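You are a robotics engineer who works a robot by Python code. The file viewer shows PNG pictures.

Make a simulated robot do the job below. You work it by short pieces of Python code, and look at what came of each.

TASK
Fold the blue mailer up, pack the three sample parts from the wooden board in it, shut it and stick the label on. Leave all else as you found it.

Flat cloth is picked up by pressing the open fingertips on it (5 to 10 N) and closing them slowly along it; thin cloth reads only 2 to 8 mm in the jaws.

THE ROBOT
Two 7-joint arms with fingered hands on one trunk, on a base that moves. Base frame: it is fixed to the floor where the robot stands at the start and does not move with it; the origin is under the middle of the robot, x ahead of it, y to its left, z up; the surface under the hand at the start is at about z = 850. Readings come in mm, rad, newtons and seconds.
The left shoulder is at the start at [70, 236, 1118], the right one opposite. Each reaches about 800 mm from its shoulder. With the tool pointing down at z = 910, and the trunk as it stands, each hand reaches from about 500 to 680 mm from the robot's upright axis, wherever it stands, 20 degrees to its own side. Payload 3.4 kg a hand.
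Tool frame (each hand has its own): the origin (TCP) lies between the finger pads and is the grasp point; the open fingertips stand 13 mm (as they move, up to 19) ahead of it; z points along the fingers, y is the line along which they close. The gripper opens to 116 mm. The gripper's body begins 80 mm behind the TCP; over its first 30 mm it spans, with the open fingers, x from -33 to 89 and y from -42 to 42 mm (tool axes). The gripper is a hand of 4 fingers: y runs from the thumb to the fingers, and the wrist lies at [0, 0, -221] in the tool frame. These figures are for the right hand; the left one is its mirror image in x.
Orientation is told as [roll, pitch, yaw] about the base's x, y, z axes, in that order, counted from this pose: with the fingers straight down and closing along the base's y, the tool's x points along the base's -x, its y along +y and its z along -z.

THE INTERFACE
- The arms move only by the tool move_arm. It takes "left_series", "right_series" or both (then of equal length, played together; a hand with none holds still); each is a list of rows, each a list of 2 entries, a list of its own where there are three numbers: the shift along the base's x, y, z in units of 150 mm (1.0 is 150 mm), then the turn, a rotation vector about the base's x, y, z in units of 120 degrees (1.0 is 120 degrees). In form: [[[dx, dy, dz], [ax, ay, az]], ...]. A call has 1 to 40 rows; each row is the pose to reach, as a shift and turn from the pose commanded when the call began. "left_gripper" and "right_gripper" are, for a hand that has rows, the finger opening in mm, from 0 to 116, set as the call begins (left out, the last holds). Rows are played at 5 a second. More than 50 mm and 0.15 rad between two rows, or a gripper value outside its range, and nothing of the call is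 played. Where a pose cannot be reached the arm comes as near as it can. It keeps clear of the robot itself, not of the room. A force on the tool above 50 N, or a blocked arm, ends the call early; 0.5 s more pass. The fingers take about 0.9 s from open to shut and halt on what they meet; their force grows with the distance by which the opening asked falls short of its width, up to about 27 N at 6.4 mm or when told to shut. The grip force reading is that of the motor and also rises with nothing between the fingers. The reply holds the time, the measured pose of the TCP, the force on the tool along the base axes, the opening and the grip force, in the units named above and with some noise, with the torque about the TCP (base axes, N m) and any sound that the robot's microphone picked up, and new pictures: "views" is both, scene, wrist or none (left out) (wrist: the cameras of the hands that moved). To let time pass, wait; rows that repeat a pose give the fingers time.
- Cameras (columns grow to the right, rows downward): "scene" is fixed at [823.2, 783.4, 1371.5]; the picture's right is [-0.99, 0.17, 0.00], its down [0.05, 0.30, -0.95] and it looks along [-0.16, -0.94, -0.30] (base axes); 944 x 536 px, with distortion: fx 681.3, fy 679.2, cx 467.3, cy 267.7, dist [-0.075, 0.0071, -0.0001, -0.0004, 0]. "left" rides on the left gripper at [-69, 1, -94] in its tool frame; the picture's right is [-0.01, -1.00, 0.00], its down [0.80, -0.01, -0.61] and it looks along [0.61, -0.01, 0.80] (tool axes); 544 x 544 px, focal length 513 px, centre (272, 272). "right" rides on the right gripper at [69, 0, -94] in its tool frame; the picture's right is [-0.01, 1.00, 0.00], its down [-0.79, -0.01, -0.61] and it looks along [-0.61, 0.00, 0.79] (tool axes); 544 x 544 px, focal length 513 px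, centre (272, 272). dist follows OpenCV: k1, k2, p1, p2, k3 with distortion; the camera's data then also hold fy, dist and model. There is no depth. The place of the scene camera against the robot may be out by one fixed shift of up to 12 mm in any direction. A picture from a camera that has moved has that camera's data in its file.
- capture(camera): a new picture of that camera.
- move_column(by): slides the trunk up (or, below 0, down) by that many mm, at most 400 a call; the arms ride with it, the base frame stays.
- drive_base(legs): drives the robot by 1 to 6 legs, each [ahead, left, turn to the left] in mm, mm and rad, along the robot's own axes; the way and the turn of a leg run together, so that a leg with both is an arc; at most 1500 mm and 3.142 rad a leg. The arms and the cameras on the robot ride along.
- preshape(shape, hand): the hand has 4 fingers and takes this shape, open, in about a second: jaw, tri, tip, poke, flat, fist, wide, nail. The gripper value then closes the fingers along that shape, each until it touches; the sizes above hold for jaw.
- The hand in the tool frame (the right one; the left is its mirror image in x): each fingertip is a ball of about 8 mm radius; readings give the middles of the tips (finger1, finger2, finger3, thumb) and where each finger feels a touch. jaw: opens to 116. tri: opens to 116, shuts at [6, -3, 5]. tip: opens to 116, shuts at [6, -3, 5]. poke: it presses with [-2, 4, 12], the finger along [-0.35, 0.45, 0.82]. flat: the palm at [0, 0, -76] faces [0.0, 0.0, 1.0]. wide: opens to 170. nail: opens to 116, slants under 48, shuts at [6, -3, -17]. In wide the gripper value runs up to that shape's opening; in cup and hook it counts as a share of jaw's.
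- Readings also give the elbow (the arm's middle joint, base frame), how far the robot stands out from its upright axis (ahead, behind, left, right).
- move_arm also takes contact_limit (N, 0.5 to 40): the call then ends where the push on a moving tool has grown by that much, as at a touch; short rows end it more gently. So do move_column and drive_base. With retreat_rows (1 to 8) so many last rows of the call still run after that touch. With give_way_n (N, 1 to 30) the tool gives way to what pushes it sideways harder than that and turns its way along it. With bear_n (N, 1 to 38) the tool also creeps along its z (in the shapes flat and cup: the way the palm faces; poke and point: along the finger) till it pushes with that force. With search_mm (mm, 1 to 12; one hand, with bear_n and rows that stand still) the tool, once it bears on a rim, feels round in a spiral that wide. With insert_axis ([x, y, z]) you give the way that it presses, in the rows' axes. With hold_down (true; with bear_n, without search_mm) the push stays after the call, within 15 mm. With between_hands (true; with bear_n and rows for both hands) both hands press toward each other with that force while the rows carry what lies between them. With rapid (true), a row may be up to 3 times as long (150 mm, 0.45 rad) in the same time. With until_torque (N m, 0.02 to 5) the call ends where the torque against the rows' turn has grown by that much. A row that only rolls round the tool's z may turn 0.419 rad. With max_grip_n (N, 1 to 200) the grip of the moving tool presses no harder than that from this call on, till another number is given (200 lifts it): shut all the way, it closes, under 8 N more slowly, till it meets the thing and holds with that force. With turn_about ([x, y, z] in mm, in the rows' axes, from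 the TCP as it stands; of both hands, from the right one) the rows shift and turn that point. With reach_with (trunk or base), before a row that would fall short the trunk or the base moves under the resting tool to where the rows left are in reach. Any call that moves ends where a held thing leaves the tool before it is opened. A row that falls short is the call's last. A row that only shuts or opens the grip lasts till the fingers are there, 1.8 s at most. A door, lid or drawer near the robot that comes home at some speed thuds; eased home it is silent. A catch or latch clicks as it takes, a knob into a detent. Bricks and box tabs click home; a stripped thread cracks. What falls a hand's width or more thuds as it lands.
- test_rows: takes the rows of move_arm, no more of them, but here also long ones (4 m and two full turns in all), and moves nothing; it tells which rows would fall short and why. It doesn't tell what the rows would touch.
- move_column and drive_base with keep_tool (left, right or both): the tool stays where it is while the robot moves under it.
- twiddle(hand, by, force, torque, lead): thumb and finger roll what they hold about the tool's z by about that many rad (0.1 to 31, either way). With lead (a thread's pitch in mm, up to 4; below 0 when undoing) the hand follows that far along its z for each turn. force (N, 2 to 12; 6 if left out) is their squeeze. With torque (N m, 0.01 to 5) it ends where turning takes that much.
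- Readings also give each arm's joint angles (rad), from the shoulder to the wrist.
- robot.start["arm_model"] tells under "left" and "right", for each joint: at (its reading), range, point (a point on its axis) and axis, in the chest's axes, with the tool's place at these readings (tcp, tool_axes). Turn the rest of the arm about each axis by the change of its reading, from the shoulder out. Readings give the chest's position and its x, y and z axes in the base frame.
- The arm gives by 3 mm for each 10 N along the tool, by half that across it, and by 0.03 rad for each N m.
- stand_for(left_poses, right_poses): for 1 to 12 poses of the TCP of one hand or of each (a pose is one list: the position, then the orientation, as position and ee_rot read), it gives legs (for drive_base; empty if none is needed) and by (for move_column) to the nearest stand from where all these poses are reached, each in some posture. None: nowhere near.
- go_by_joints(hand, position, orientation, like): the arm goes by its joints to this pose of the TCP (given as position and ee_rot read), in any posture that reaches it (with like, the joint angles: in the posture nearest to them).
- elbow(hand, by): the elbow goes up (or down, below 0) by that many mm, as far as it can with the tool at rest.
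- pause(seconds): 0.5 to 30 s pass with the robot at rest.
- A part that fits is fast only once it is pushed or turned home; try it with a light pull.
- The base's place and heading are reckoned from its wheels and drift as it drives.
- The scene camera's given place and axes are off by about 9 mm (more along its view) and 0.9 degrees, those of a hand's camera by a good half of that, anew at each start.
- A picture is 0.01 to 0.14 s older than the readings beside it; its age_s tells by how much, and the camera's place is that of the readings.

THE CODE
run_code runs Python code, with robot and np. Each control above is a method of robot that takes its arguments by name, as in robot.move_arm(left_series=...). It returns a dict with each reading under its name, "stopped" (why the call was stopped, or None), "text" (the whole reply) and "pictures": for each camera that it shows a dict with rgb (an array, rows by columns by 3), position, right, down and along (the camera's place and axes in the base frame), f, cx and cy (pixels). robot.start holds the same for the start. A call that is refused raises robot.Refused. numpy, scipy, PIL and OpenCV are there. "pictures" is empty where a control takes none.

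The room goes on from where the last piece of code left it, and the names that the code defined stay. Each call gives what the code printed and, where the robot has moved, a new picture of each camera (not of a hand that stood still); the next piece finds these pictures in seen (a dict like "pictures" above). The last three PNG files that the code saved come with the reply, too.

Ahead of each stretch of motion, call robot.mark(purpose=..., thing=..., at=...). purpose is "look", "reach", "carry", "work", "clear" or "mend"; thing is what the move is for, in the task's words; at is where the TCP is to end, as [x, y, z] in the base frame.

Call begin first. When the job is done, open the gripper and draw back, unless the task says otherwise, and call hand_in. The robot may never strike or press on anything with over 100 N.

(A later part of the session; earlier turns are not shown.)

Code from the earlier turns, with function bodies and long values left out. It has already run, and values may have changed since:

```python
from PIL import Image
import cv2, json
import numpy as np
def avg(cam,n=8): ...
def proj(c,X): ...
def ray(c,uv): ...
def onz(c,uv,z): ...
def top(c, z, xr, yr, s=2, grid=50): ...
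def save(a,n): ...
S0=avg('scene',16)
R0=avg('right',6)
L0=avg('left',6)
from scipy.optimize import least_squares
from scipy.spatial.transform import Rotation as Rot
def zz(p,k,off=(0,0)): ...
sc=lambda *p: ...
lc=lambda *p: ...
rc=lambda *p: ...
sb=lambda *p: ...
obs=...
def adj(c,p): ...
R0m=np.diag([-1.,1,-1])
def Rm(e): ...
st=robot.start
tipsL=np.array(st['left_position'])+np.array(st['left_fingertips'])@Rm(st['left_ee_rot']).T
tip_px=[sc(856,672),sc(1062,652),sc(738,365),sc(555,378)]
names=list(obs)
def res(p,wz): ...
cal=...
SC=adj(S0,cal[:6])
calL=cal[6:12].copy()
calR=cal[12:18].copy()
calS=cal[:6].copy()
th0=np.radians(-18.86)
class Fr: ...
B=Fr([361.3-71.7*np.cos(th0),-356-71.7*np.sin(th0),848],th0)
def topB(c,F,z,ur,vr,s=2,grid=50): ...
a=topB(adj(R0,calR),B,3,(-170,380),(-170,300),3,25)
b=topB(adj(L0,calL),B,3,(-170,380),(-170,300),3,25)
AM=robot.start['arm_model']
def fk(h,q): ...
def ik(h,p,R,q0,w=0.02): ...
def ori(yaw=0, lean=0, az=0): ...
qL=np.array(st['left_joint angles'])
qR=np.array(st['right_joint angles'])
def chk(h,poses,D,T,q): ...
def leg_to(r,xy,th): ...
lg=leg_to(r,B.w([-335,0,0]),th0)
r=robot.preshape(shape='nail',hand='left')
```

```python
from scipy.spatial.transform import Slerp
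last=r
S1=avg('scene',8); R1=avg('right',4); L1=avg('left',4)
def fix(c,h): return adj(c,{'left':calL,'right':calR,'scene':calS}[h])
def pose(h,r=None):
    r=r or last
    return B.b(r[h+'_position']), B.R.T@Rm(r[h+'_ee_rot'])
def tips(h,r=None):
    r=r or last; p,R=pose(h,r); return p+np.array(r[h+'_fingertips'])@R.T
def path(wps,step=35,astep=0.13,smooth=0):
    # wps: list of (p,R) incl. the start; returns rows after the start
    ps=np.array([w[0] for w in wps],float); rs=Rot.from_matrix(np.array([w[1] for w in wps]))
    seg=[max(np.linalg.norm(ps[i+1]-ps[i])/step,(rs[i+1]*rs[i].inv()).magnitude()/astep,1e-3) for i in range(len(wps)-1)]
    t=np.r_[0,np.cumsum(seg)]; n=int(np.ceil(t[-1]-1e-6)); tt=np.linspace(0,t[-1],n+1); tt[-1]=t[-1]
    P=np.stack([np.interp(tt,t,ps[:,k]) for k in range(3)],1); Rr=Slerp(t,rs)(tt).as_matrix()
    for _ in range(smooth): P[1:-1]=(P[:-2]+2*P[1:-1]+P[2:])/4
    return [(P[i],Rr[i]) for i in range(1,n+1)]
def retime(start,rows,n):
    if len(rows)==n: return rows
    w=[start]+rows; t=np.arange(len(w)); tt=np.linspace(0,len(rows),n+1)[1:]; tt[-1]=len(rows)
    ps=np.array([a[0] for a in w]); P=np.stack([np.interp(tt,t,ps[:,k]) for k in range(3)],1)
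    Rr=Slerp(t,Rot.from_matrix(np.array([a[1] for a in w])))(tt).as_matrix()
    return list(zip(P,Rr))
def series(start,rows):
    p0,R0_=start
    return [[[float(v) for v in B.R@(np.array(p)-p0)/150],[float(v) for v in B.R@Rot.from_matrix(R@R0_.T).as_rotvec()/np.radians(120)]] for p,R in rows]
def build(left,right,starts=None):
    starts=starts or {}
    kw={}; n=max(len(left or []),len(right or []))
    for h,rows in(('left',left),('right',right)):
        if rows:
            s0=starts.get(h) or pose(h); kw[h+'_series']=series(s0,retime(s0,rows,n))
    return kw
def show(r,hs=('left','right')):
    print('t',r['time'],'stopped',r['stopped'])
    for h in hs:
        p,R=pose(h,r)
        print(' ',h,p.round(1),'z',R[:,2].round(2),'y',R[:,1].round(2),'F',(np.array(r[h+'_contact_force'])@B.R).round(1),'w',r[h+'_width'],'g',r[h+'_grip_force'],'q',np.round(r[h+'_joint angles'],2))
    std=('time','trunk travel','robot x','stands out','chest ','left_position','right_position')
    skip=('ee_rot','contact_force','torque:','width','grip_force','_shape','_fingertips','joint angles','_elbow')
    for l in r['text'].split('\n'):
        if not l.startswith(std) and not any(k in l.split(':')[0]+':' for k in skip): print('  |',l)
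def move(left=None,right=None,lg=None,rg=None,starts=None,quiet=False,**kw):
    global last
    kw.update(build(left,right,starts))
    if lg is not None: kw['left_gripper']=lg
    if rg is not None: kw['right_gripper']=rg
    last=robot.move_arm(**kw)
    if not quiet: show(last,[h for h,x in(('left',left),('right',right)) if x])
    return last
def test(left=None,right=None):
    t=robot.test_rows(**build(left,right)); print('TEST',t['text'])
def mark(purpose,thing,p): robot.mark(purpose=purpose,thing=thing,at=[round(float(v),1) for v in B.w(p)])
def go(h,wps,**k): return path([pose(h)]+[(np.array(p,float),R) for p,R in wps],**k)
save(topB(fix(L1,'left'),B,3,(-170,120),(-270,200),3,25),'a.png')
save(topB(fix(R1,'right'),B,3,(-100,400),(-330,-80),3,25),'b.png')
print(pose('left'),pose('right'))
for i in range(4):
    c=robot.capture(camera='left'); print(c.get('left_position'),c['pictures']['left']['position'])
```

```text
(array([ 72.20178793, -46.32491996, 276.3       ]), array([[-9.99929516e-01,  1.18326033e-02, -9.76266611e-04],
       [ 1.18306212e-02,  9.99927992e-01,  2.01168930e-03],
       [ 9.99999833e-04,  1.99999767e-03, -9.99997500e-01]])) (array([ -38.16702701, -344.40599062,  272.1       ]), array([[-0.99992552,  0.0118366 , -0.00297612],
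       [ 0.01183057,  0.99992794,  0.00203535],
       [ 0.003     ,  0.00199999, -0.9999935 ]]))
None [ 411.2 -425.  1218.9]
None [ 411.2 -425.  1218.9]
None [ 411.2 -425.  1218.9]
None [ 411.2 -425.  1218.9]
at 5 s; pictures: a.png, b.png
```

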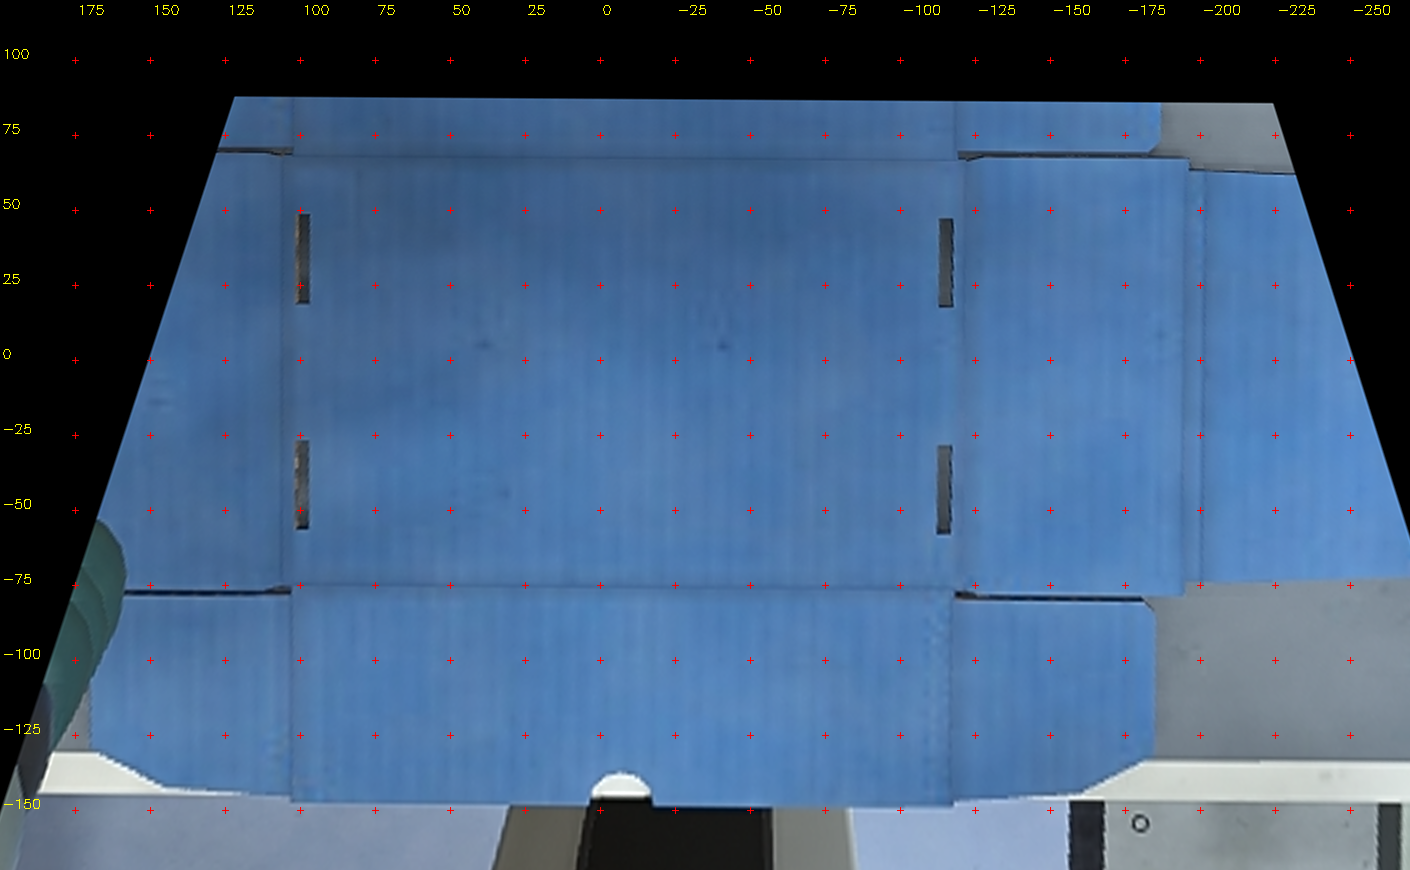

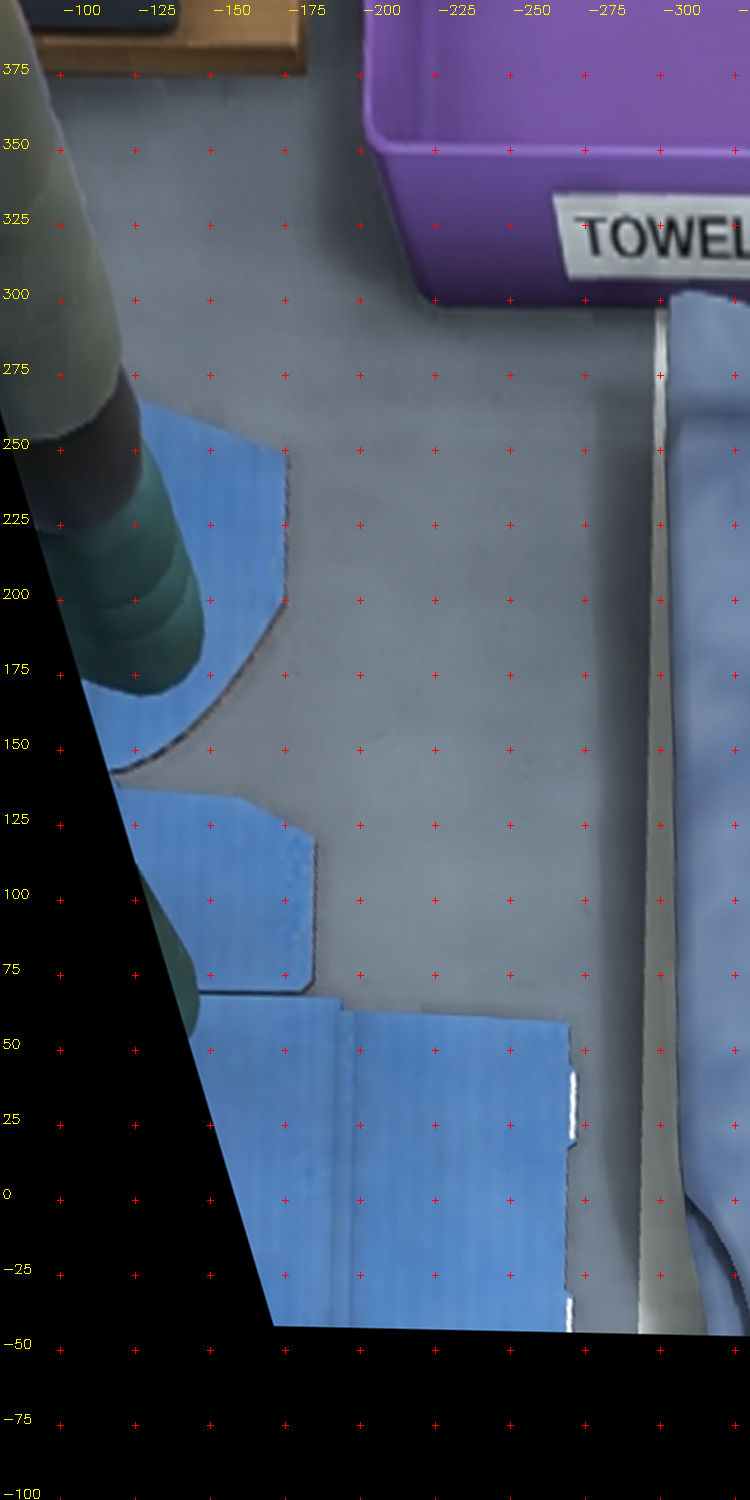

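```python
B00=Fr(B.o,B.th)   # blank's first frame, in the true floor frame
def shiftF(F,du,dv,dth=0,dz=0): return Fr(F.w([du,dv,dz]),F.th+np.radians(dth))
B=shiftF(B,-5.5,-7.8,-0.4); T=Fr(B.o,B.th)  # T: table frame as odometry has it now
def fix(c,h):
    c=adj(c,{'left':calL,'right':calR,'scene':calS}[h])
    if h=='scene':
        M=T.R@B00.R.T; c['position']=T.w(B00.b(c['position']))
        for k in('right','down','along'): c[k]=M@c[k]
    return c
RH=ori(50,35,-130)
rr=go('right',[((-45,-150,150),ori(30,20,-130)),((-38,-55,45),RH)],smooth=2)
ll=go('left',[((160,80,200),ori(45)),((232,130,70),ori(90))],smooth=2)
print(len(rr),len(ll)); test(ll,rr)
rr2=rr+path([rr[-1],(np.array([-38,-55,24.]),RH),(np.array([-58,-55,24.]),RH)]); test(None,rr2)
```

```text
11 13
TEST right hand would fall short: row 2, 3, 4, 5, 6, 7, 8, 9, 10, 11, 12, 13 (row 2: joint 4 at its end (1 is at the shoulder); short by 6.0 mm and 0.017 rad; another posture of the arm reaches the last pose; with reach_with the robot looks for a place from which the rows are in reach)
left fingertips at the last pose, as now bent (base frame): [[490.0, -253.0, 913.0], [477.0, -289.0, 913.0], [602.0, -332.0, 913.0], [614.0, -296.0, 913.0]]
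right fingertips at the last pose, as now bent (base frame): [[185.0, -327.0, 879.0], [212.0, -311.0, 901.0], [279.0, -424.0, 901.0], [252.0, -440.0, 879.0]]
TEST right hand would fall short: row 2, 3, 4, 5, 6, 7, 8, 9, 10, 11, 12, 13 (row 2: joint 4 at its end (1 is at the shoulder); short by 16.0 mm and 0.052 rad; another posture of the arm reaches the last pose; with reach_with the robot looks for a place from which the rows are in reach)
right fingertips at the last pose, as now bent (base frame): [[166.0, -320.0, 858.0], [193.0, -304.0, 880.0], [260.0, -418.0, 880.0], [233.0, -433.0, 858.0]]
at 5 s; pictures: scene
```

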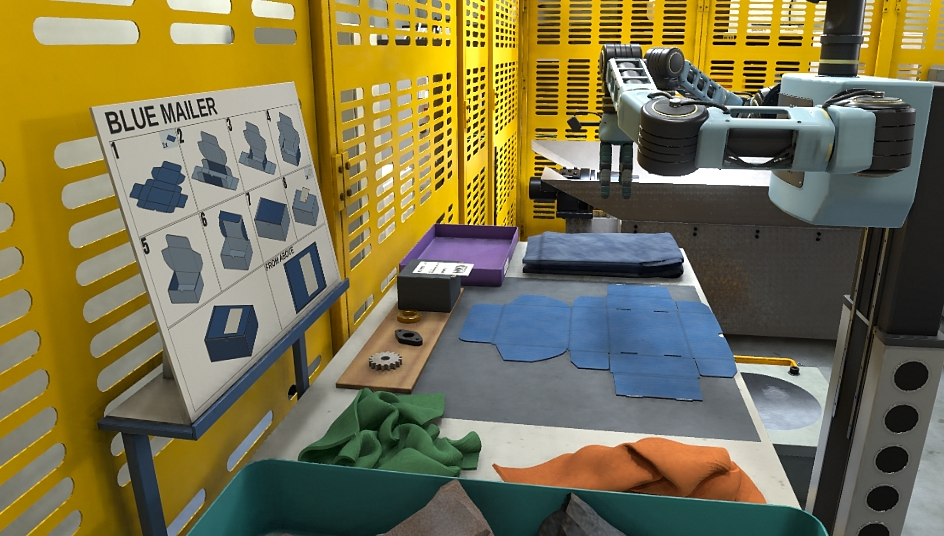

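```python
def wd(h,rows):
    c=np.array(last['chest position']); A=np.array(last['chest axes']).T
    sh=B.b(c+A@np.array(AM[h]['point'][1]))
    return np.array([np.linalg.norm(p-221*R[:,2]-sh) for p,R in rows]).round()
RH=ori(55,35,-120)
rr=go('right',[((0,-200,170),ori(20,3,-120)),((-10,-90,80),ori(45,22,-120)),((-32,-55,40),RH)],smooth=2)
print(wd('right',rr)); test(ll,rr)
rr2=rr+path([rr[-1],(np.array([-32,-55,24.]),RH),(np.array([-52,-55,24.]),RH)]); print(wd('right',rr2)); test(None,rr2)
```

```text
[260. 253. 250. 251. 254. 250. 245. 244. 247. 250. 252. 260.]
TEST right hand would fall short: row 12, 13 (row 12: joint 1, 2 at its end (1 is at the shoulder); short by 8.0 mm and 0.035 rad; another posture of the arm reaches the last pose; with reach_with the robot looks for a place from which the rows are in reach)
left fingertips at the last pose, as now bent (base frame): [[490.0, -253.0, 913.0], [477.0, -289.0, 913.0], [602.0, -332.0, 913.0], [614.0, -296.0, 913.0]]
right fingertips at the last pose, as now bent (base frame): [[185.0, -333.0, 877.0], [211.0, -315.0, 899.0], [290.0, -421.0, 892.0], [264.0, -439.0, 871.0]]
[260. 253. 250. 251. 254. 250. 245. 244. 247. 250. 252. 260. 270. 260.]
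TEST right hand would fall short: row 11, 12, 13, 14 (row 11: joint 1, 2 at its end (1 is at the shoulder); short by 6.0 mm and 0.017 rad; another posture of the arm reaches the last pose; with reach_with the robot looks for a place from which the rows are in reach)
right fingertips at the last pose, as now bent (base frame): [[166.0, -326.0, 861.0], [192.0, -309.0, 883.0], [271.0, -414.0, 876.0], [245.0, -432.0, 855.0]]
at 5 s; pictures: scene
```

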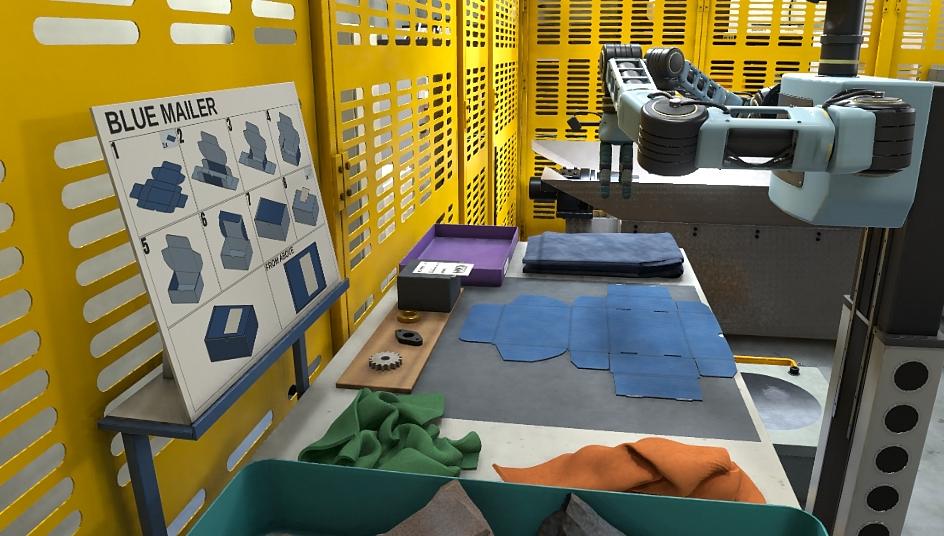

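```python
RH=ori(60,33,-120)
for wp in ([((10,-230,150),ori(10,0,-120)),((10,-110,55),ori(35,8,-120))],[((40,-200,170),ori(20,0,-120)),((20,-80,60),ori(45,12,-120))]):
    rr=go('right',wp+[((-28,-55,38),RH)],smooth=2)
    rr2=rr+path([rr[-1],(np.array([-28,-55,24.]),RH),(np.array([-48,-55,24.]),RH)]); print(wd('right',rr2)); test(None,rr2)
```

```text
[263. 260. 261. 266. 272. 276. 281. 289. 296. 290. 280. 271. 266. 264.
 262.]
TEST right hand would fall short: row 10, 11, 12, 13, 14, 15 (row 10: joint 1, 2 at its end (1 is at the shoulder); short by 4.0 mm and 0.017 rad; another posture of the arm reaches the last pose; with reach_with the robot looks for a place from which the rows are in reach)
right fingertips at the last pose, as now bent (base frame): [[167.0, -332.0, 858.0], [191.0, -311.0, 879.0], [277.0, -411.0, 879.0], [253.0, -432.0, 858.0]]
[268. 269. 275. 284. 293. 298. 297. 297. 300. 303. 295. 282. 270. 264.
 262.]
TEST right hand would fall short: row 11, 12, 13, 14, 15 (row 11: joint 1, 2 at its end (1 is at the shoulder); short by 21.0 mm and 0.087 rad; another posture of the arm reaches the last pose; with reach_with the robot looks for a place from which the rows are in reach)
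right fingertips at the last pose, as now bent (base frame): [[167.0, -332.0, 858.0], [191.0, -311.0, 879.0], [277.0, -411.0, 879.0], [253.0, -432.0, 858.0]]
at 5 s; pictures: scene
```

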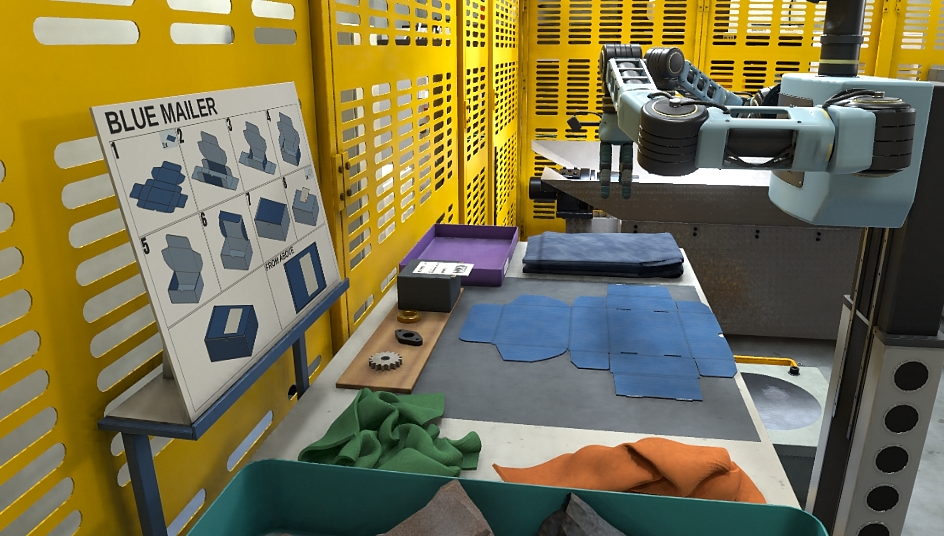

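```python
def chest():
    return np.array(last['chest position']),np.array(last['chest axes']).T
def ikB(h,p,R,q0,w=0.004):
    c,A=chest(); return ik(h,A.T@(B.w(p)-c),A.T@B.R@R,np.array(q0,float),w)
def fkB(h,q):
    c,A=chest(); p,R,pts,_=fk(h,q); return B.b(c+A@p),B.R.T@A@R,B.b(c+pts@A.T)
def eul(R): return [float(v) for v in Rot.from_matrix(B.R@R@R0m.T).as_euler('xyz')]
q0=np.array(last['right_joint angles'])
for seed in([0.4,1.05,-1.3,2.35,0.4,-0.8,-1.0],[0,0.9,-0.6,2.3,0.5,-0.9,-1.2]):
    q1,e=ikB('right',(-20,-55,70),ori(55,25,-120),seed); print(q1.round(2),e)
    for t in np.linspace(0,1,6):
        p,R,pts=fkB('right',q0+(q1-q0)*t); print('  ',p.round(),R[:,2].round(2),pts[3].round(),pts[5].round())
```

```text
[ 0.64  0.92 -1.27  2.43  0.72 -1.24 -1.13] 0.00025020892535881933
   [ -34. -336.  273.] [-0. -0. -1.] [-254. -499.  361.] [ -34. -336.  495.]
   [  -6. -304.  217.] [ 0.04  0.07 -1.  ] [-243. -492.  332.] [ -15. -319.  438.]
   [  14. -255.  167.] [ 0.09  0.13 -0.99] [-225. -480.  305.] [  -7. -283.  385.]
   [  22. -191.  125.] [ 0.15  0.2  -0.97] [-202. -465.  283.] [ -11. -234.  340.]
   [  12. -120.   94.] [ 0.19  0.28 -0.94] [-175. -448.  269.] [ -31. -181.  303.]
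   [-20. -55.  70.] [ 0.21  0.37 -0.91] [-146. -430.  264.] [ -67. -136.  271.]
[ 0.21  0.76 -0.86  2.43  0.62 -1.43 -1.37] 0.00026790114894861404
   [ -34. -336.  273.] [-0. -0. -1.] [-254. -499.  361.] [ -34. -336.  495.]
   [ -14. -315.  212.] [ 0.02  0.06 -1.  ] [-252. -490.  324.] [ -18. -327.  433.]
   [   0. -274.  155.] [ 0.05  0.11 -0.99] [-244. -474.  288.] [ -11. -298.  375.]
   [   6. -214.  110.] [ 0.1   0.17 -0.98] [-233. -454.  255.] [ -16. -252.  327.]
   [   1. -139.   81.] [ 0.16  0.25 -0.95] [-219. -429.  226.] [ -34. -196.  292.]
   [-20. -55.  70.] [ 0.21  0.37 -0.91] [-202. -401.  204.] [ -67. -136.  271.]
at 5 s; pictures: none, as the robot has not moved
```

```python
def byj(h,p,R,like=None):
    global last
    kw=dict(hand=h,position=[float(v) for v in B.w(p)],orientation=eul(R))
    if like is not None: kw['like']=[float(v) for v in like]
    last=robot.go_by_joints(**kw); show(last,[h]); return last
q1,e=ikB('right',(-22,-55,75),ori(57,26,-120),[0.4,1.05,-1.3,2.35,0.4,-0.8,-1.0]); print(q1,e)
mark('reach','blue mailer (hold its base)',(-28,-55,36))
byj('right',(-22,-55,75),ori(57,26,-120),q1)
rr=go('right',[((-28,-55,38),RH)])
ll=go('left',[((160,80,200),ori(45)),((232,130,60),ori(90))],smooth=2)
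t=robot.test_rows(**build(ll,rr)); print(t['text'])
if 'fall short' not in t['text']:
    move(ll,rr,lg=40,rg=45)
    print(last['left_fingertips'],tips('right').round(1))
```

```text
[ 0.64123061  0.94087122 -1.26786975  2.44860464  0.71751885 -1.22593845
 -1.15695534] 0.0002471264249761962
t 8.9 stopped None
  right [-20.8 -54.3  73.6] z [ 0.22  0.38 -0.9 ] y [-0.84  0.54  0.03] F [ 0.5 -0.2  0. ] w 115.8 g 0.0 q [ 0.64  0.94 -1.27  2.46  0.72 -1.23 -1.15]
every row is in reach
left fingertips at the last pose, as now bent (base frame): [[490.0, -252.0, 903.0], [477.0, -288.0, 903.0], [602.0, -332.0, 903.0], [614.0, -296.0, 903.0]]
right fingertips at the last pose, as now bent (base frame): [[187.0, -340.0, 873.0], [211.0, -319.0, 893.0], [297.0, -419.0, 894.0], [273.0, -440.0, 873.0]]
t 12.7 stopped None
  left [230.1 129.8  61.8] z [ 0. -0. -1.] y [-1. -0. -0.] F [ 0.4 -0.1  0. ] w 39.9 g 0.0 q [ 1.26  0.38 -1.48  1.14 -1.82  1.43  0.77]
  right [-29.4 -55.6  38.8] z [ 0.28  0.47 -0.84] y [-0.87  0.5  -0.01] F [ 0.3 -0.1 -0.6] w 44.9 g 0.1 q [ 0.5   1.02 -1.33  2.41  0.5  -0.96 -1.2 ]
  | left joints allow a turn about the tool's z of: [3.665, -2.269]
  | right joints allow a turn about the tool's z of: [5.236, -2.793]
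[[-18.8, 26.3, -15.7], [18.6, 26.1, -15.8], [18.6, -26.0, -16.9], [-19.3, -26.5, -16.1]] [[-62.7 -51.9  24.6]
 [-46.5 -24.5  44.8]
 [  6.3 -53.9  46.1]
 [ -8.7 -82.5  24.5]]
at 13 s; pictures: scene, right, left
```

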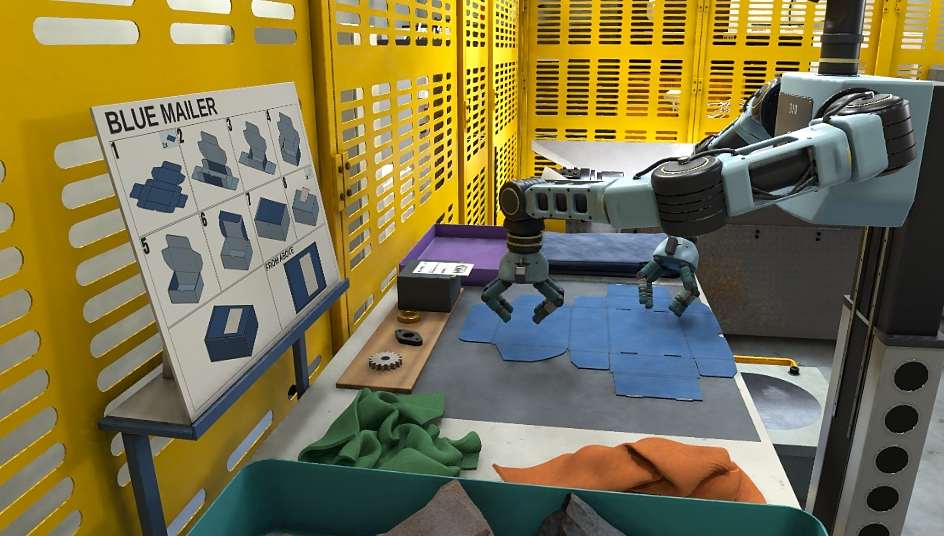

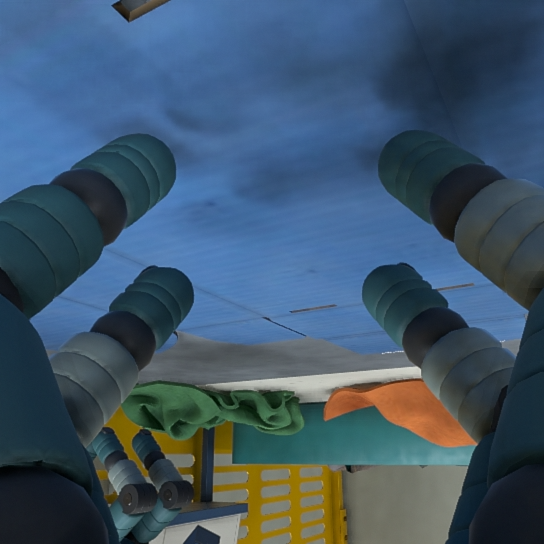

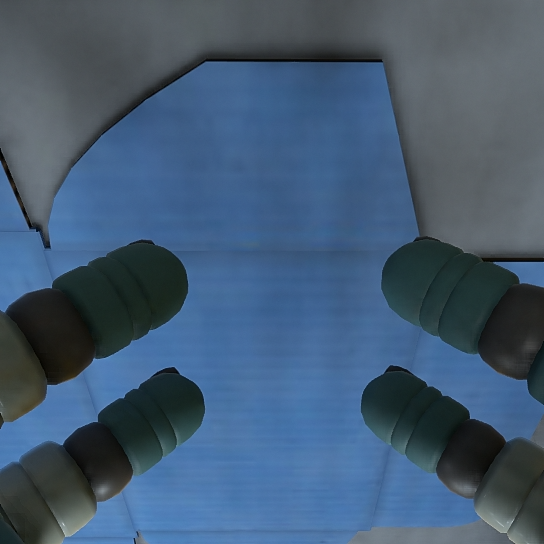

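```python
S2=avg('scene',10); L2=avg('left',6)
Image.fromarray(S2['rgb']).crop((460,220,720,340)).resize((2080,960),Image.BICUBIC).save('a.png')
a=np.clip((L2['rgb']/255.)**0.6*255,0,255).astype(np.uint8)
Image.fromarray(a).crop((0,200,544,544)).resize((1904,1204),Image.BICUBIC).save('b.png')
save(topB(fix(L2,'left'),B,3,(110,340),(0,200),5,10),'c.png')
print(proj(fix(S2,'scene'),B.w(tips('left'))),proj(fix(L2,'left'),B.w(tips('left'))),proj(L2,B.w(tips('left'))))
```

```text
[[534.13246121 317.38741837]
 [535.56872103 309.2791363 ]
 [506.04673924 306.96084678]
 [503.28876375 315.4116934 ]] [[121.09785262 267.14995385]
 [150.75822606 400.52852873]
 [382.36721837 403.80440654]
 [412.30806266 265.99266197]] [[123.54052409 229.21966327]
 [152.47659972 370.93504758]
 [386.23901068 376.02147146]
 [418.44201618 230.04646941]]
at 13 s; pictures: b.png, c.png
```

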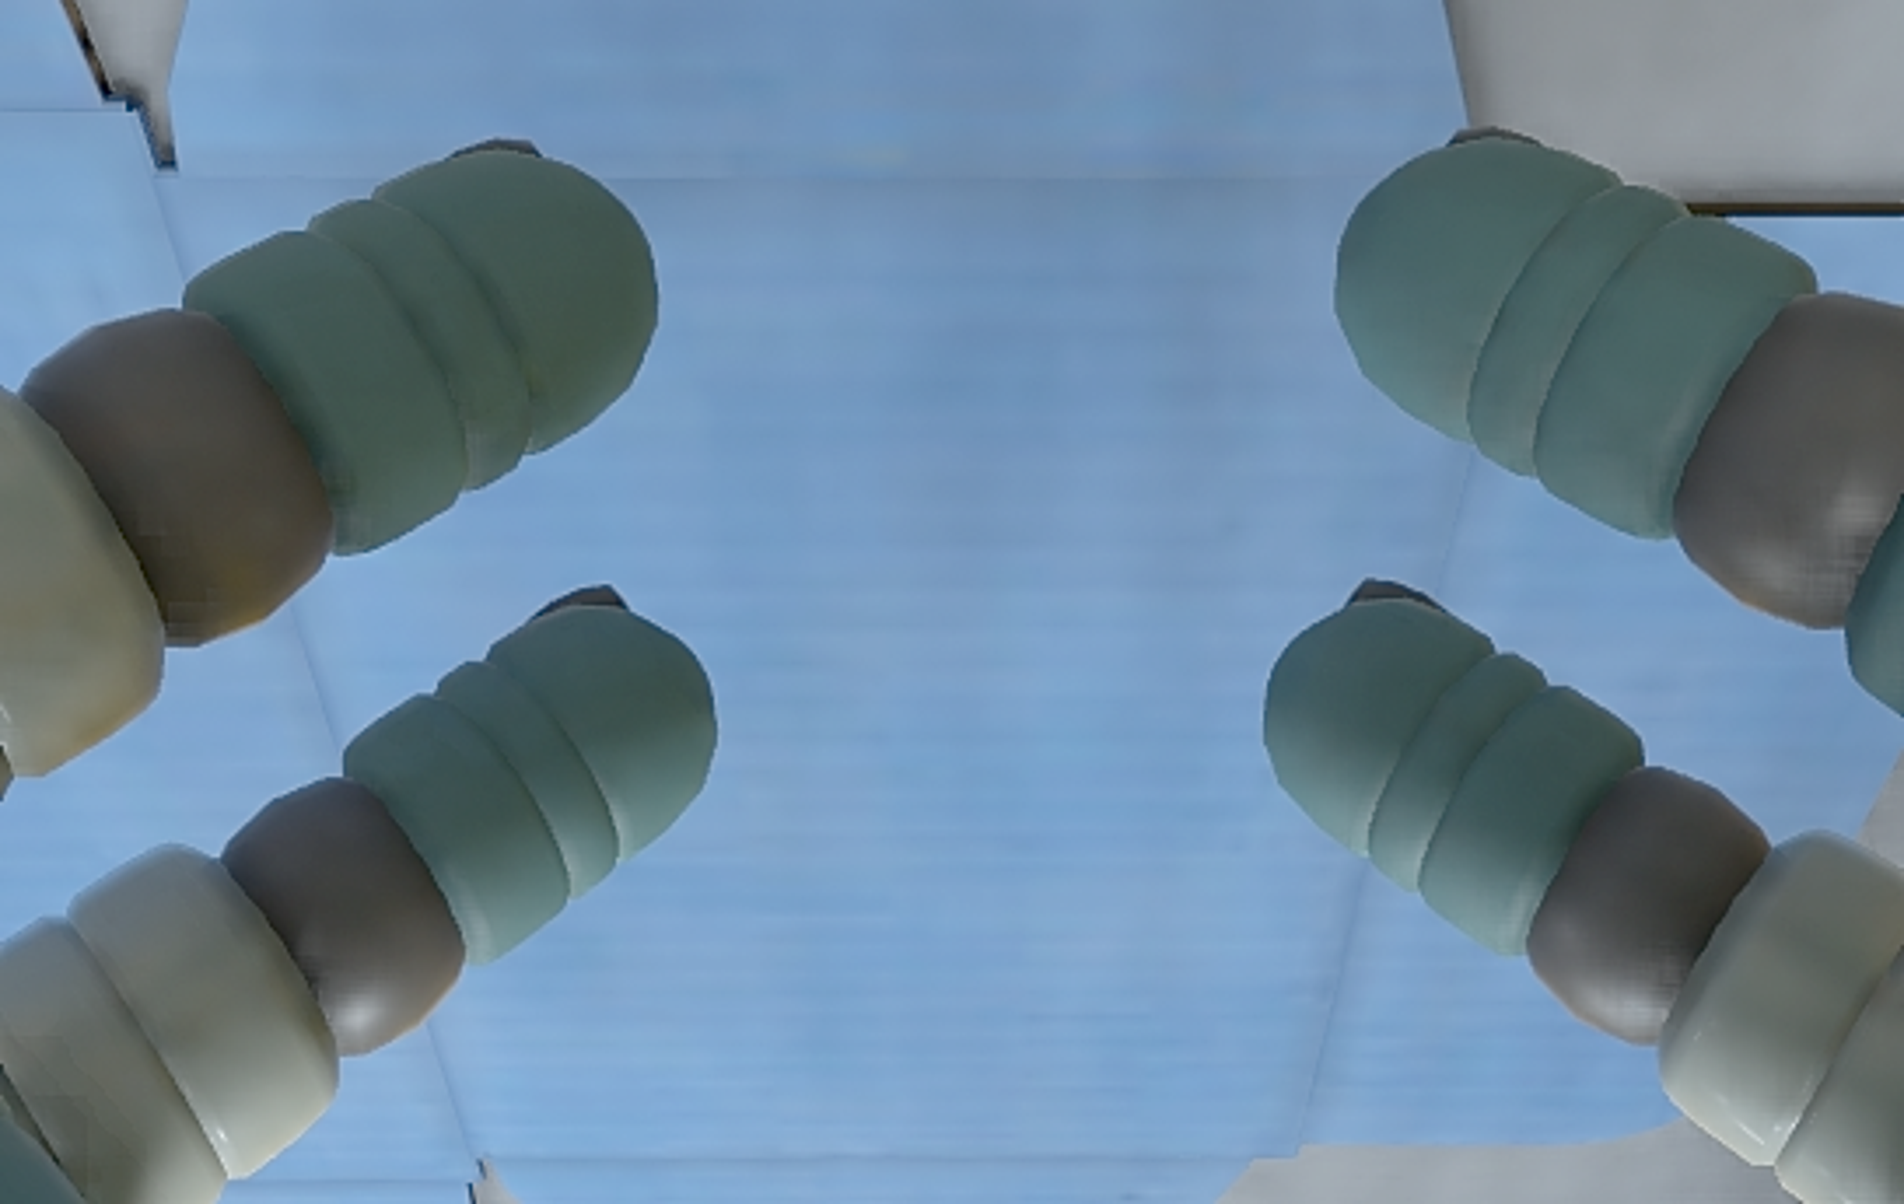

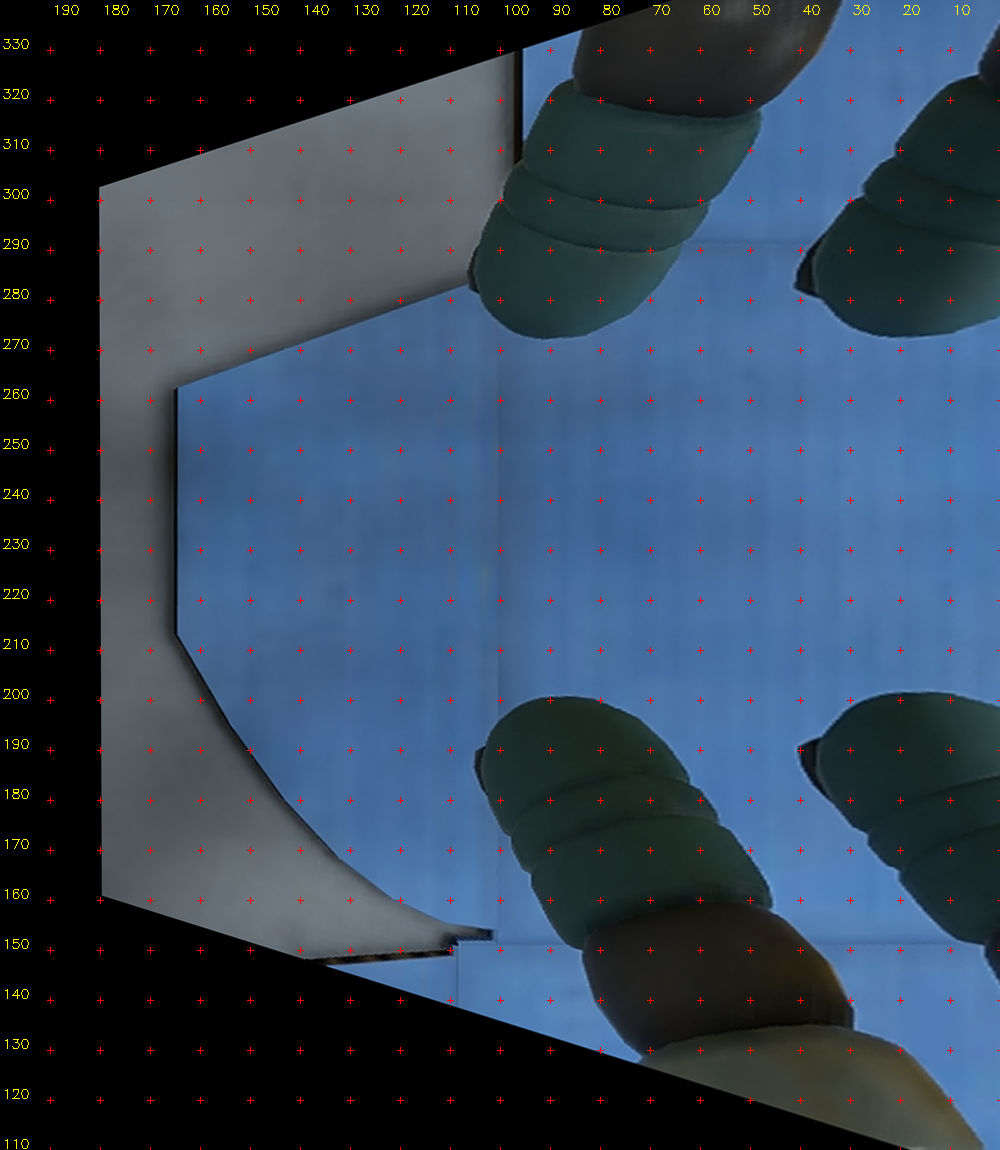

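```python
R2=avg('right',4); r2=last
Bo=B00
def t2p(c,F,col,row,u1,v1,s,z=3): return proj(c,F.w([u1-row/s,v1-col/s,z]))
OB=[] # (camkey, raw cam, blank pose id, (ukey,su), (vkey,sv), px, sigma)
PT={'in':(65.7,260),'out':(72.7,186),'earF1':(77.6,174),'earF2':(126.9,174),'ear3':(139.5,150),'base':(71.7,113.5),'wallT':(143.5,109.5),'slotO':(52.7,106),'slotI':(23,106),'dust1':(253.3,164),'dust2':(205.4,164),'lidF':(282,100),'earB2':(126,175),'earB3':(139,151)}
def ob(k,c,pid,name,su,sv,px,sg=1): OB.append((k,c,pid,name,su,sv,np.array(px,float),sg))
mp={'in_LB':('in',1,1),'in_LF':('in',-1,1),'out_LF':('out',-1,1),'earLF1':('earF1',-1,1),'earLF2':('earF2',-1,1),'earLF3':('ear3',-1,1),'baseBL':('base',1,1),'baseBR':('base',1,-1),'backTL':('wallT',1,1),'earLB3':('earB3',1,1),'earLB2':('earB2',1,1),'slotB':('slotO',1,1),'slotF':('slotI',1,1),'dustL1':('dust1',1,1),'dustL2':('dust2',1,1),'lidFL':('lidF',1,1)}
for n,(nm,su,sv) in mp.items():
    for k,uv in obs[n].items(): ob({'s':'scene','l':'left','r':'right'}[k],{'s':S0,'l':L0,'r':R0}[k],0,nm,su,sv,uv,0.6 if k=='s' else 1.2)
ob('right',R0,0,'slotO',1,-1,rc(94,284)); ob('right',R0,0,'slotI',1,-1,rc(106,75.5))
c=adj(L1,calL)
for nm,su,sv,col,row in[('slotO',1,1,303,213.5),('slotI',1,1,303,304),('slotI',-1,1,302,440),('slotO',-1,1,302,529),('slotO',1,-1,946,218.5),('slotI',1,-1,946,306.5),('slotI',-1,-1,945,445.5),('slotO',-1,-1,944,533.5),('wallT',-1,1,291,802),('wallT',-1,-1,952,806),('out',1,-1,1189,159),('out',-1,-1,1184,596)]:
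    ob('left',L1,1,nm,su,sv,t2p(c,Bo,col,row,120,200,3))
c=adj(R1,calR)
for nm,su,sv,col,row in[('dust1',1,-1,287,452),('dust2',1,-1,285,602),('out',1,-1,341,998),('in',1,-1,570,1023),('earB3',1,-1,243,798),('earB2',1,-1,315,838)]:
    ob('right',R1,1,nm,su,sv,t2p(c,Bo,col,row,400,-80,3))
c=adj(L2,calL)
for nm,su,sv,col,row in[('dust1',1,1,177,388),('dust2',1,1,177,633),('wallT',1,1,457,942)]:
    ob('left',L2,1,nm,su,sv,t2p(c,B,col,row,340,200,5),1.5)
b35=lambda *p: zz(p,3.5,(0,200))
ob('left',L2,1,'lidF',1,-1,b35(1298,1157),1.5); ob('left',L2,1,'wallT',1,-1,b35(470,1183),1.5)
TP=[('left',L2,B.w(tips('left')),np.array([b35(510,300),b35(599,722),b35(1381,716),b35(1484,288)]),3),
    ('right',R2,B.w(tips('right')),np.array([[416,168],[393,295],[163,297],[138,171]]),3),
    ('scene',S0,tipsL,np.array(tip_px),0.8)]
pn=list(PT)
def res2(p):
    cs={'scene':p[:6],'left':p[6:12],'right':p[12:18]}
    Fs=[Fr([p[18],p[19],p[24]],p[20]),Fr([p[21],p[22],p[24]],p[23])]; D=dict(zip(pn,p[25:].reshape(-1,2))); r=[]
    for k,c,pid,nm,su,sv,px,sg in OB: r+=list((proj(adj(c,cs[k]),Fs[pid].w([su*D[nm][0],sv*D[nm][1],0]))-px)/sg)
    for k,c,X,px,sg in TP: r+=list(((proj(adj(c,cs[k]),X)-px)/sg).ravel())
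    r+=list(p[:3]/7)+list(p[3:6]/0.01)+list(p[6:9]/3)+list(p[9:12]/0.006)+list(p[12:15]/3)+list(p[15:18]/0.006)
    return np.array(r)
p0=np.r_[calS,calL,calR,B00.o[:2],B00.th,B.o[:2],B.th,851,np.array([PT[n] for n in pn]).ravel()]
s=least_squares(res2,p0,x_scale='jac',loss='soft_l1'); p=s.x
np.set_printoptions(suppress=True,linewidth=160)
print(s.cost,len(s.fun)); print(p[:18].reshape(3,6).round(4)); print(p[18:25]-p0[18:25],p[24])
print(dict(zip(pn,p[25:].reshape(-1,2).round(1).tolist())))
print(s.fun.round(1))
Image.fromarray(S2['rgb']).crop((460,220,720,340)).resize((2080,960),Image.BICUBIC).save('d.png')
```

```text
27.473843371978823 156
[[-0.5119  2.3249 -7.0198 -0.0098 -0.0048  0.0051]
 [-2.4456 -9.3076 -3.8391 -0.0026  0.0004  0.015 ]
 [-2.2688  2.2268 -5.787  -0.0061 -0.001   0.0016]]
[-0.84183723 -1.61867648 -0.00453266  3.77715345  1.95894757 -0.00906329  0.38673344] 851.3867334366153
{'in': [65.9, 264.8], 'out': [73.2, 187.7], 'earF1': [78.7, 177.3], 'earF2': [127.9, 176.9], 'ear3': [140.2, 153.2], 'base': [72.2, 113.1], 'wallT': [143.9, 110.4], 'slotO': [52.8, 107.3], 'slotI': [22.9, 107.2], 'dust1': [255.2, 166.8], 'dust2': [206.2, 166.6], 'lidF': [284.6, 102.6], 'earB2': [126.5, 178.1], 'earB3': [139.7, 154.2]}
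[ 0.3 -0.3 -0.1  0.1 -0.4 -0.1 -0.2  0.6 -0.2  0.4 -0.5  0.1  2.8  0.8  0.6 -0.9 -0.8  1.2  0.   1.2  0.2 -0.6 -0.1 -0.3  0.9 -0.7 -2.6  0.5  0.2 -0.  -0.7
 -0.3 -0.6 -1.1  0.2  0.2  0.2 -0.5 -0.3 -0.  -0.3  0.3  0.1 -0.  -0.3 -0.2  0.3  0.3 -0.2  0.   0.5  0.1  0.   0.3 -0.5  0.1  0.6  0.8  0.7 -0.1 -1.   0.1
  0.  -0.1  0.3 -0.1 -0.1  0.2  0.4  0.1  0.1 -0.4  0.3  0.1  0.   0.1  0.5 -0.  -0.1  0.6 -0.1 -0.3  0.   0.1 -0.1 -0.4 -0.3 -0.3 -0.4  0.2 -0.1  0.   0.3
 -0.9  0.3  0.3 -0.   0.2 -0.1  0.3 -0.5 -0.1  0.2 -0.2  0.1 -0.2  0.4  0.2 -0.6  0.1 -0.6 -0.3  1.6  0.1 -1.  -1.3 -0.7  0.8  0.2  1.9  0.6 -1.3 -0.2 -0.6
 -0.6 -0.1  1.3  1.4 -0.  -0.8  0.1  0.1  0.4 -0.8 -0.2 -0.1 -0.3  0.5 -0.1  0.3 -1.  -1.  -0.5  0.5 -0.8 -3.1 -1.3 -0.4  0.1  2.5 -0.8  0.7 -1.9 -1.  -0.2
  0.3]
at 13 s; pictures: none, as the robot has not moved
```

```python
calS,calL,calR=p[:6].copy(),p[6:12].copy(),p[12:18].copy()
B00=Fr([p[18],p[19],848.5],p[20]); B=Fr([p[21],p[22],848.5],p[23]); T=Fr(B.o,B.th)
def crop(c,box,k,n,g=1):
    a=np.clip((c['rgb']/255.)**g*255,0,255).astype(np.uint8)
    Image.fromarray(a).crop(box).resize((int((box[2]-box[0])*k),int((box[3]-box[1])*k)),Image.BICUBIC).save(n)
crop(S2,(470,220,720,340),6,'a.png',0.7)
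save(topB(fix(L2,'left'),B,3,(110,340),(0,200),4,10),'b.png')
print(pose('left')[0],tips('left').round(1),tips('right').round(1))
print(proj(fix(S2,'scene'),B.w(np.r_[tips('left'),tips('right')])).round(1))
```

```text
[226.06345655 128.76282273  61.3       ] [[199.5 147.3  76.9]
 [200.1 109.9  77.1]
 [252.2 110.5  78.3]
 [252.3 148.4  77.4]] [[-65.1 -55.6  24.1]
 [-49.1 -28.   44.3]
 [  3.9 -57.   45.6]
 [-10.8 -85.7  24. ]]
[[537.3 317.4]
 [538.5 309.4]
 [509.2 307.3]
 [506.7 315.6]
 [677.8 311. ]
 [672.1 306. ]
 [643.1 298.8]
 [648.6 304.2]]
at 13 s; pictures: a.png, b.png
```

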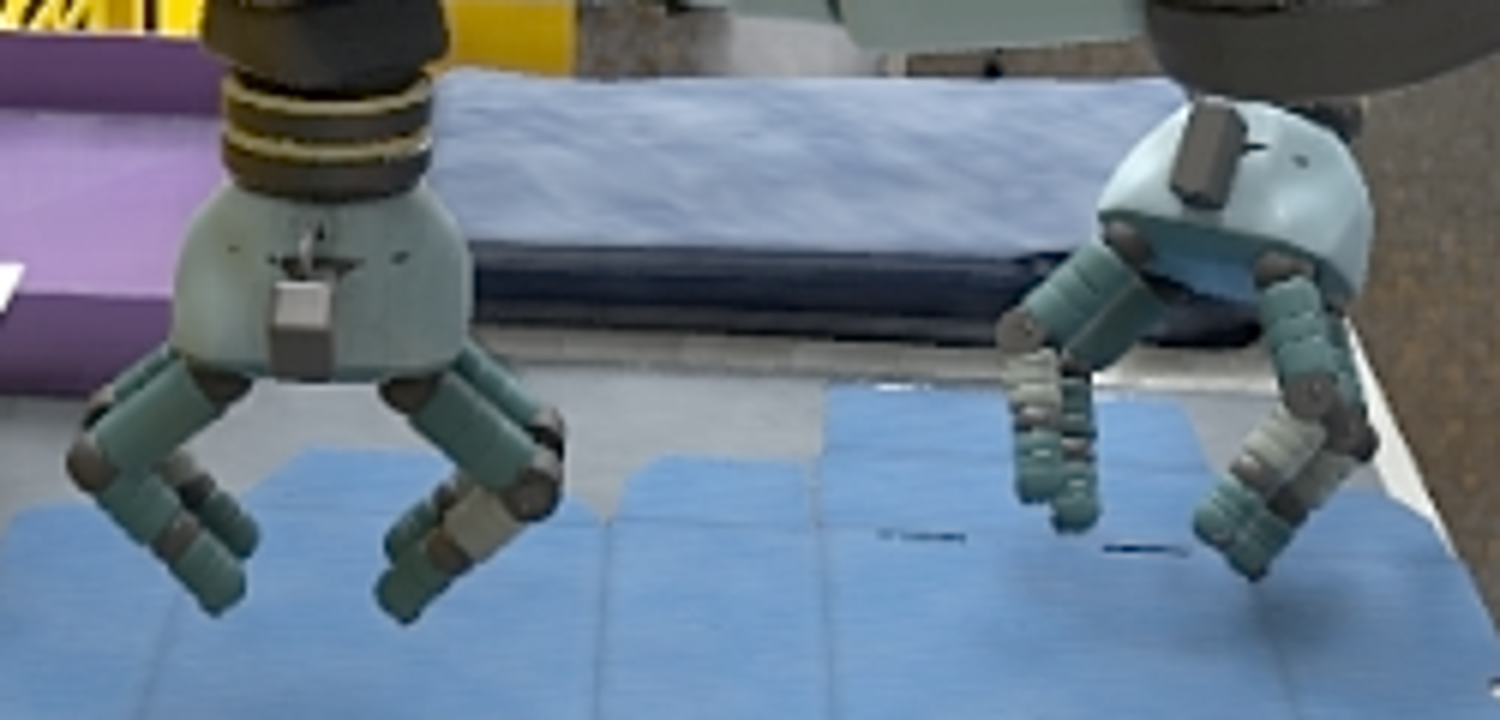

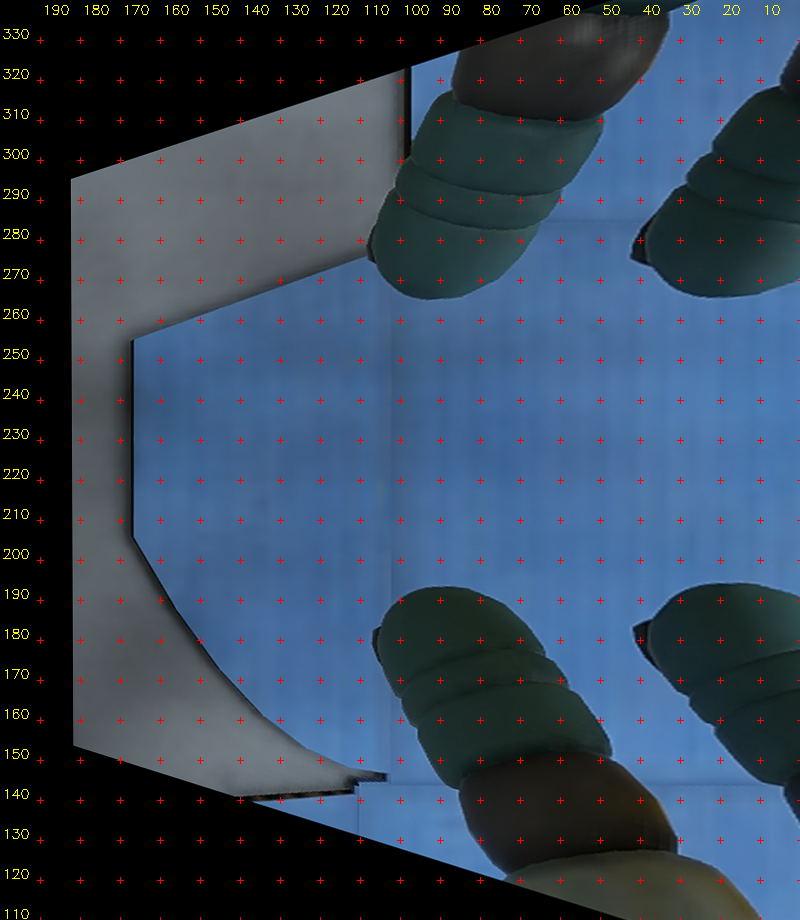

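```python
rr=go('right',[((-29,-40,30),RH),((-29,-40,18),RH)],step=8)
rr2=rr+path([rr[-1],(np.array([-55,-40,22.]),RH)]); 
t=robot.test_rows(**build(None,rr2)); print(t['text'])
if 'fall short' not in t['text']:
    mark('reach','blue mailer (hold its base)',(-29,-40,24))
    move(None,rr,rg=30,contact_limit=3)
    print(tips('right').round(1)); print(last['text'])
```

```text
every row is in reach
right fingertips at the last pose, as now bent (base frame): [[194.0, -341.0, 857.0], [219.0, -321.0, 877.0], [258.0, -367.0, 877.0], [234.0, -388.0, 856.0]]
t 14.5 stopped stopped in row 5 (right hand): the force on the tool changed by as much as was asked; the commanded pose now lies on the row's line, as far along as the tool got
  right [-28.  -39.8  29.1] z [ 0.27  0.47 -0.84] y [-0.87  0.5   0.  ] F [-0.2 -0.4  0.9] w 30.4 g 0.0 q [ 0.49  0.94 -1.34  2.36  0.46 -0.98 -1.18]
  | right joints allow a turn about the tool's z of: [4.712, -2.967]
  | stopped in row 5 (right hand): the force on the tool changed by as much as was asked; the commanded pose now lies on the row's line, as far along as the tool got
[[-55.  -39.5  14.8]
 [-39.3 -12.8  35.9]
 [  1.1 -35.7  35.6]
 [-14.4 -62.3  14.4]]
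time: 14.5
left_position: [546.0, -292.1, 909.7]
left_ee_rot: [0.0, 0.003, 1.236]
left_contact_force: [-0.3, -0.6, -0.2]
left_torque: [0.0, 0.01, -0.02]
left_width: 39.9
left_grip_force: 0.1
left_shape: nail
left_fingertips: [[-18.8, 26.3, -15.7], [18.6, 26.1, -15.8], [18.6, -26.0, -16.9], [-19.3, -26.5, -16.1]]
left_joint angles: [1.265, 0.38, -1.482, 1.14, -1.819, 1.426, 0.77]
left_elbow: [383.3, -35.5, 1184.3]
right_position: [249.7, -364.4, 877.6]
right_ee_rot: [0.004, -0.578, 0.7]
right_contact_force: [-0.3, -0.3, 0.9]
right_torque: [-0.01, 0.02, -0.03]
right_width: 30.4
right_grip_force: 0.0
right_shape: jaw
right_fingertips: [[19.0, 23.5, 4.8], [-18.5, 23.3, 4.1], [-18.7, -23.2, 4.4], [18.7, -23.1, 5.3]]
right_joint angles: [0.49, 0.937, -1.342, 2.36, 0.461, -0.984, -1.18]
right_elbow: [-21.3, -689.3, 1099.4]
right joints allow a turn about the tool's z of: [4.712, -2.967]
trunk travel left (down, up): [-766.0, 174.0]
robot x, y, heading: [-24.8, -221.6, -0.345]
stands out: [638.0, 263.0, 379.0, 507.0]
chest position: [-21.1, -222.9, 1258.1]
chest axes: [[0.9423, -0.3347, -0.0028], [0.3347, 0.9423, 0.0004], [0.0025, -0.0013, 1.0]]
stopped in row 5 (right hand): the force on the tool changed by as much as was asked; the commanded pose now lies on the row's line, as far along as the tool got
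at 14 s; pictures: scene, right
```

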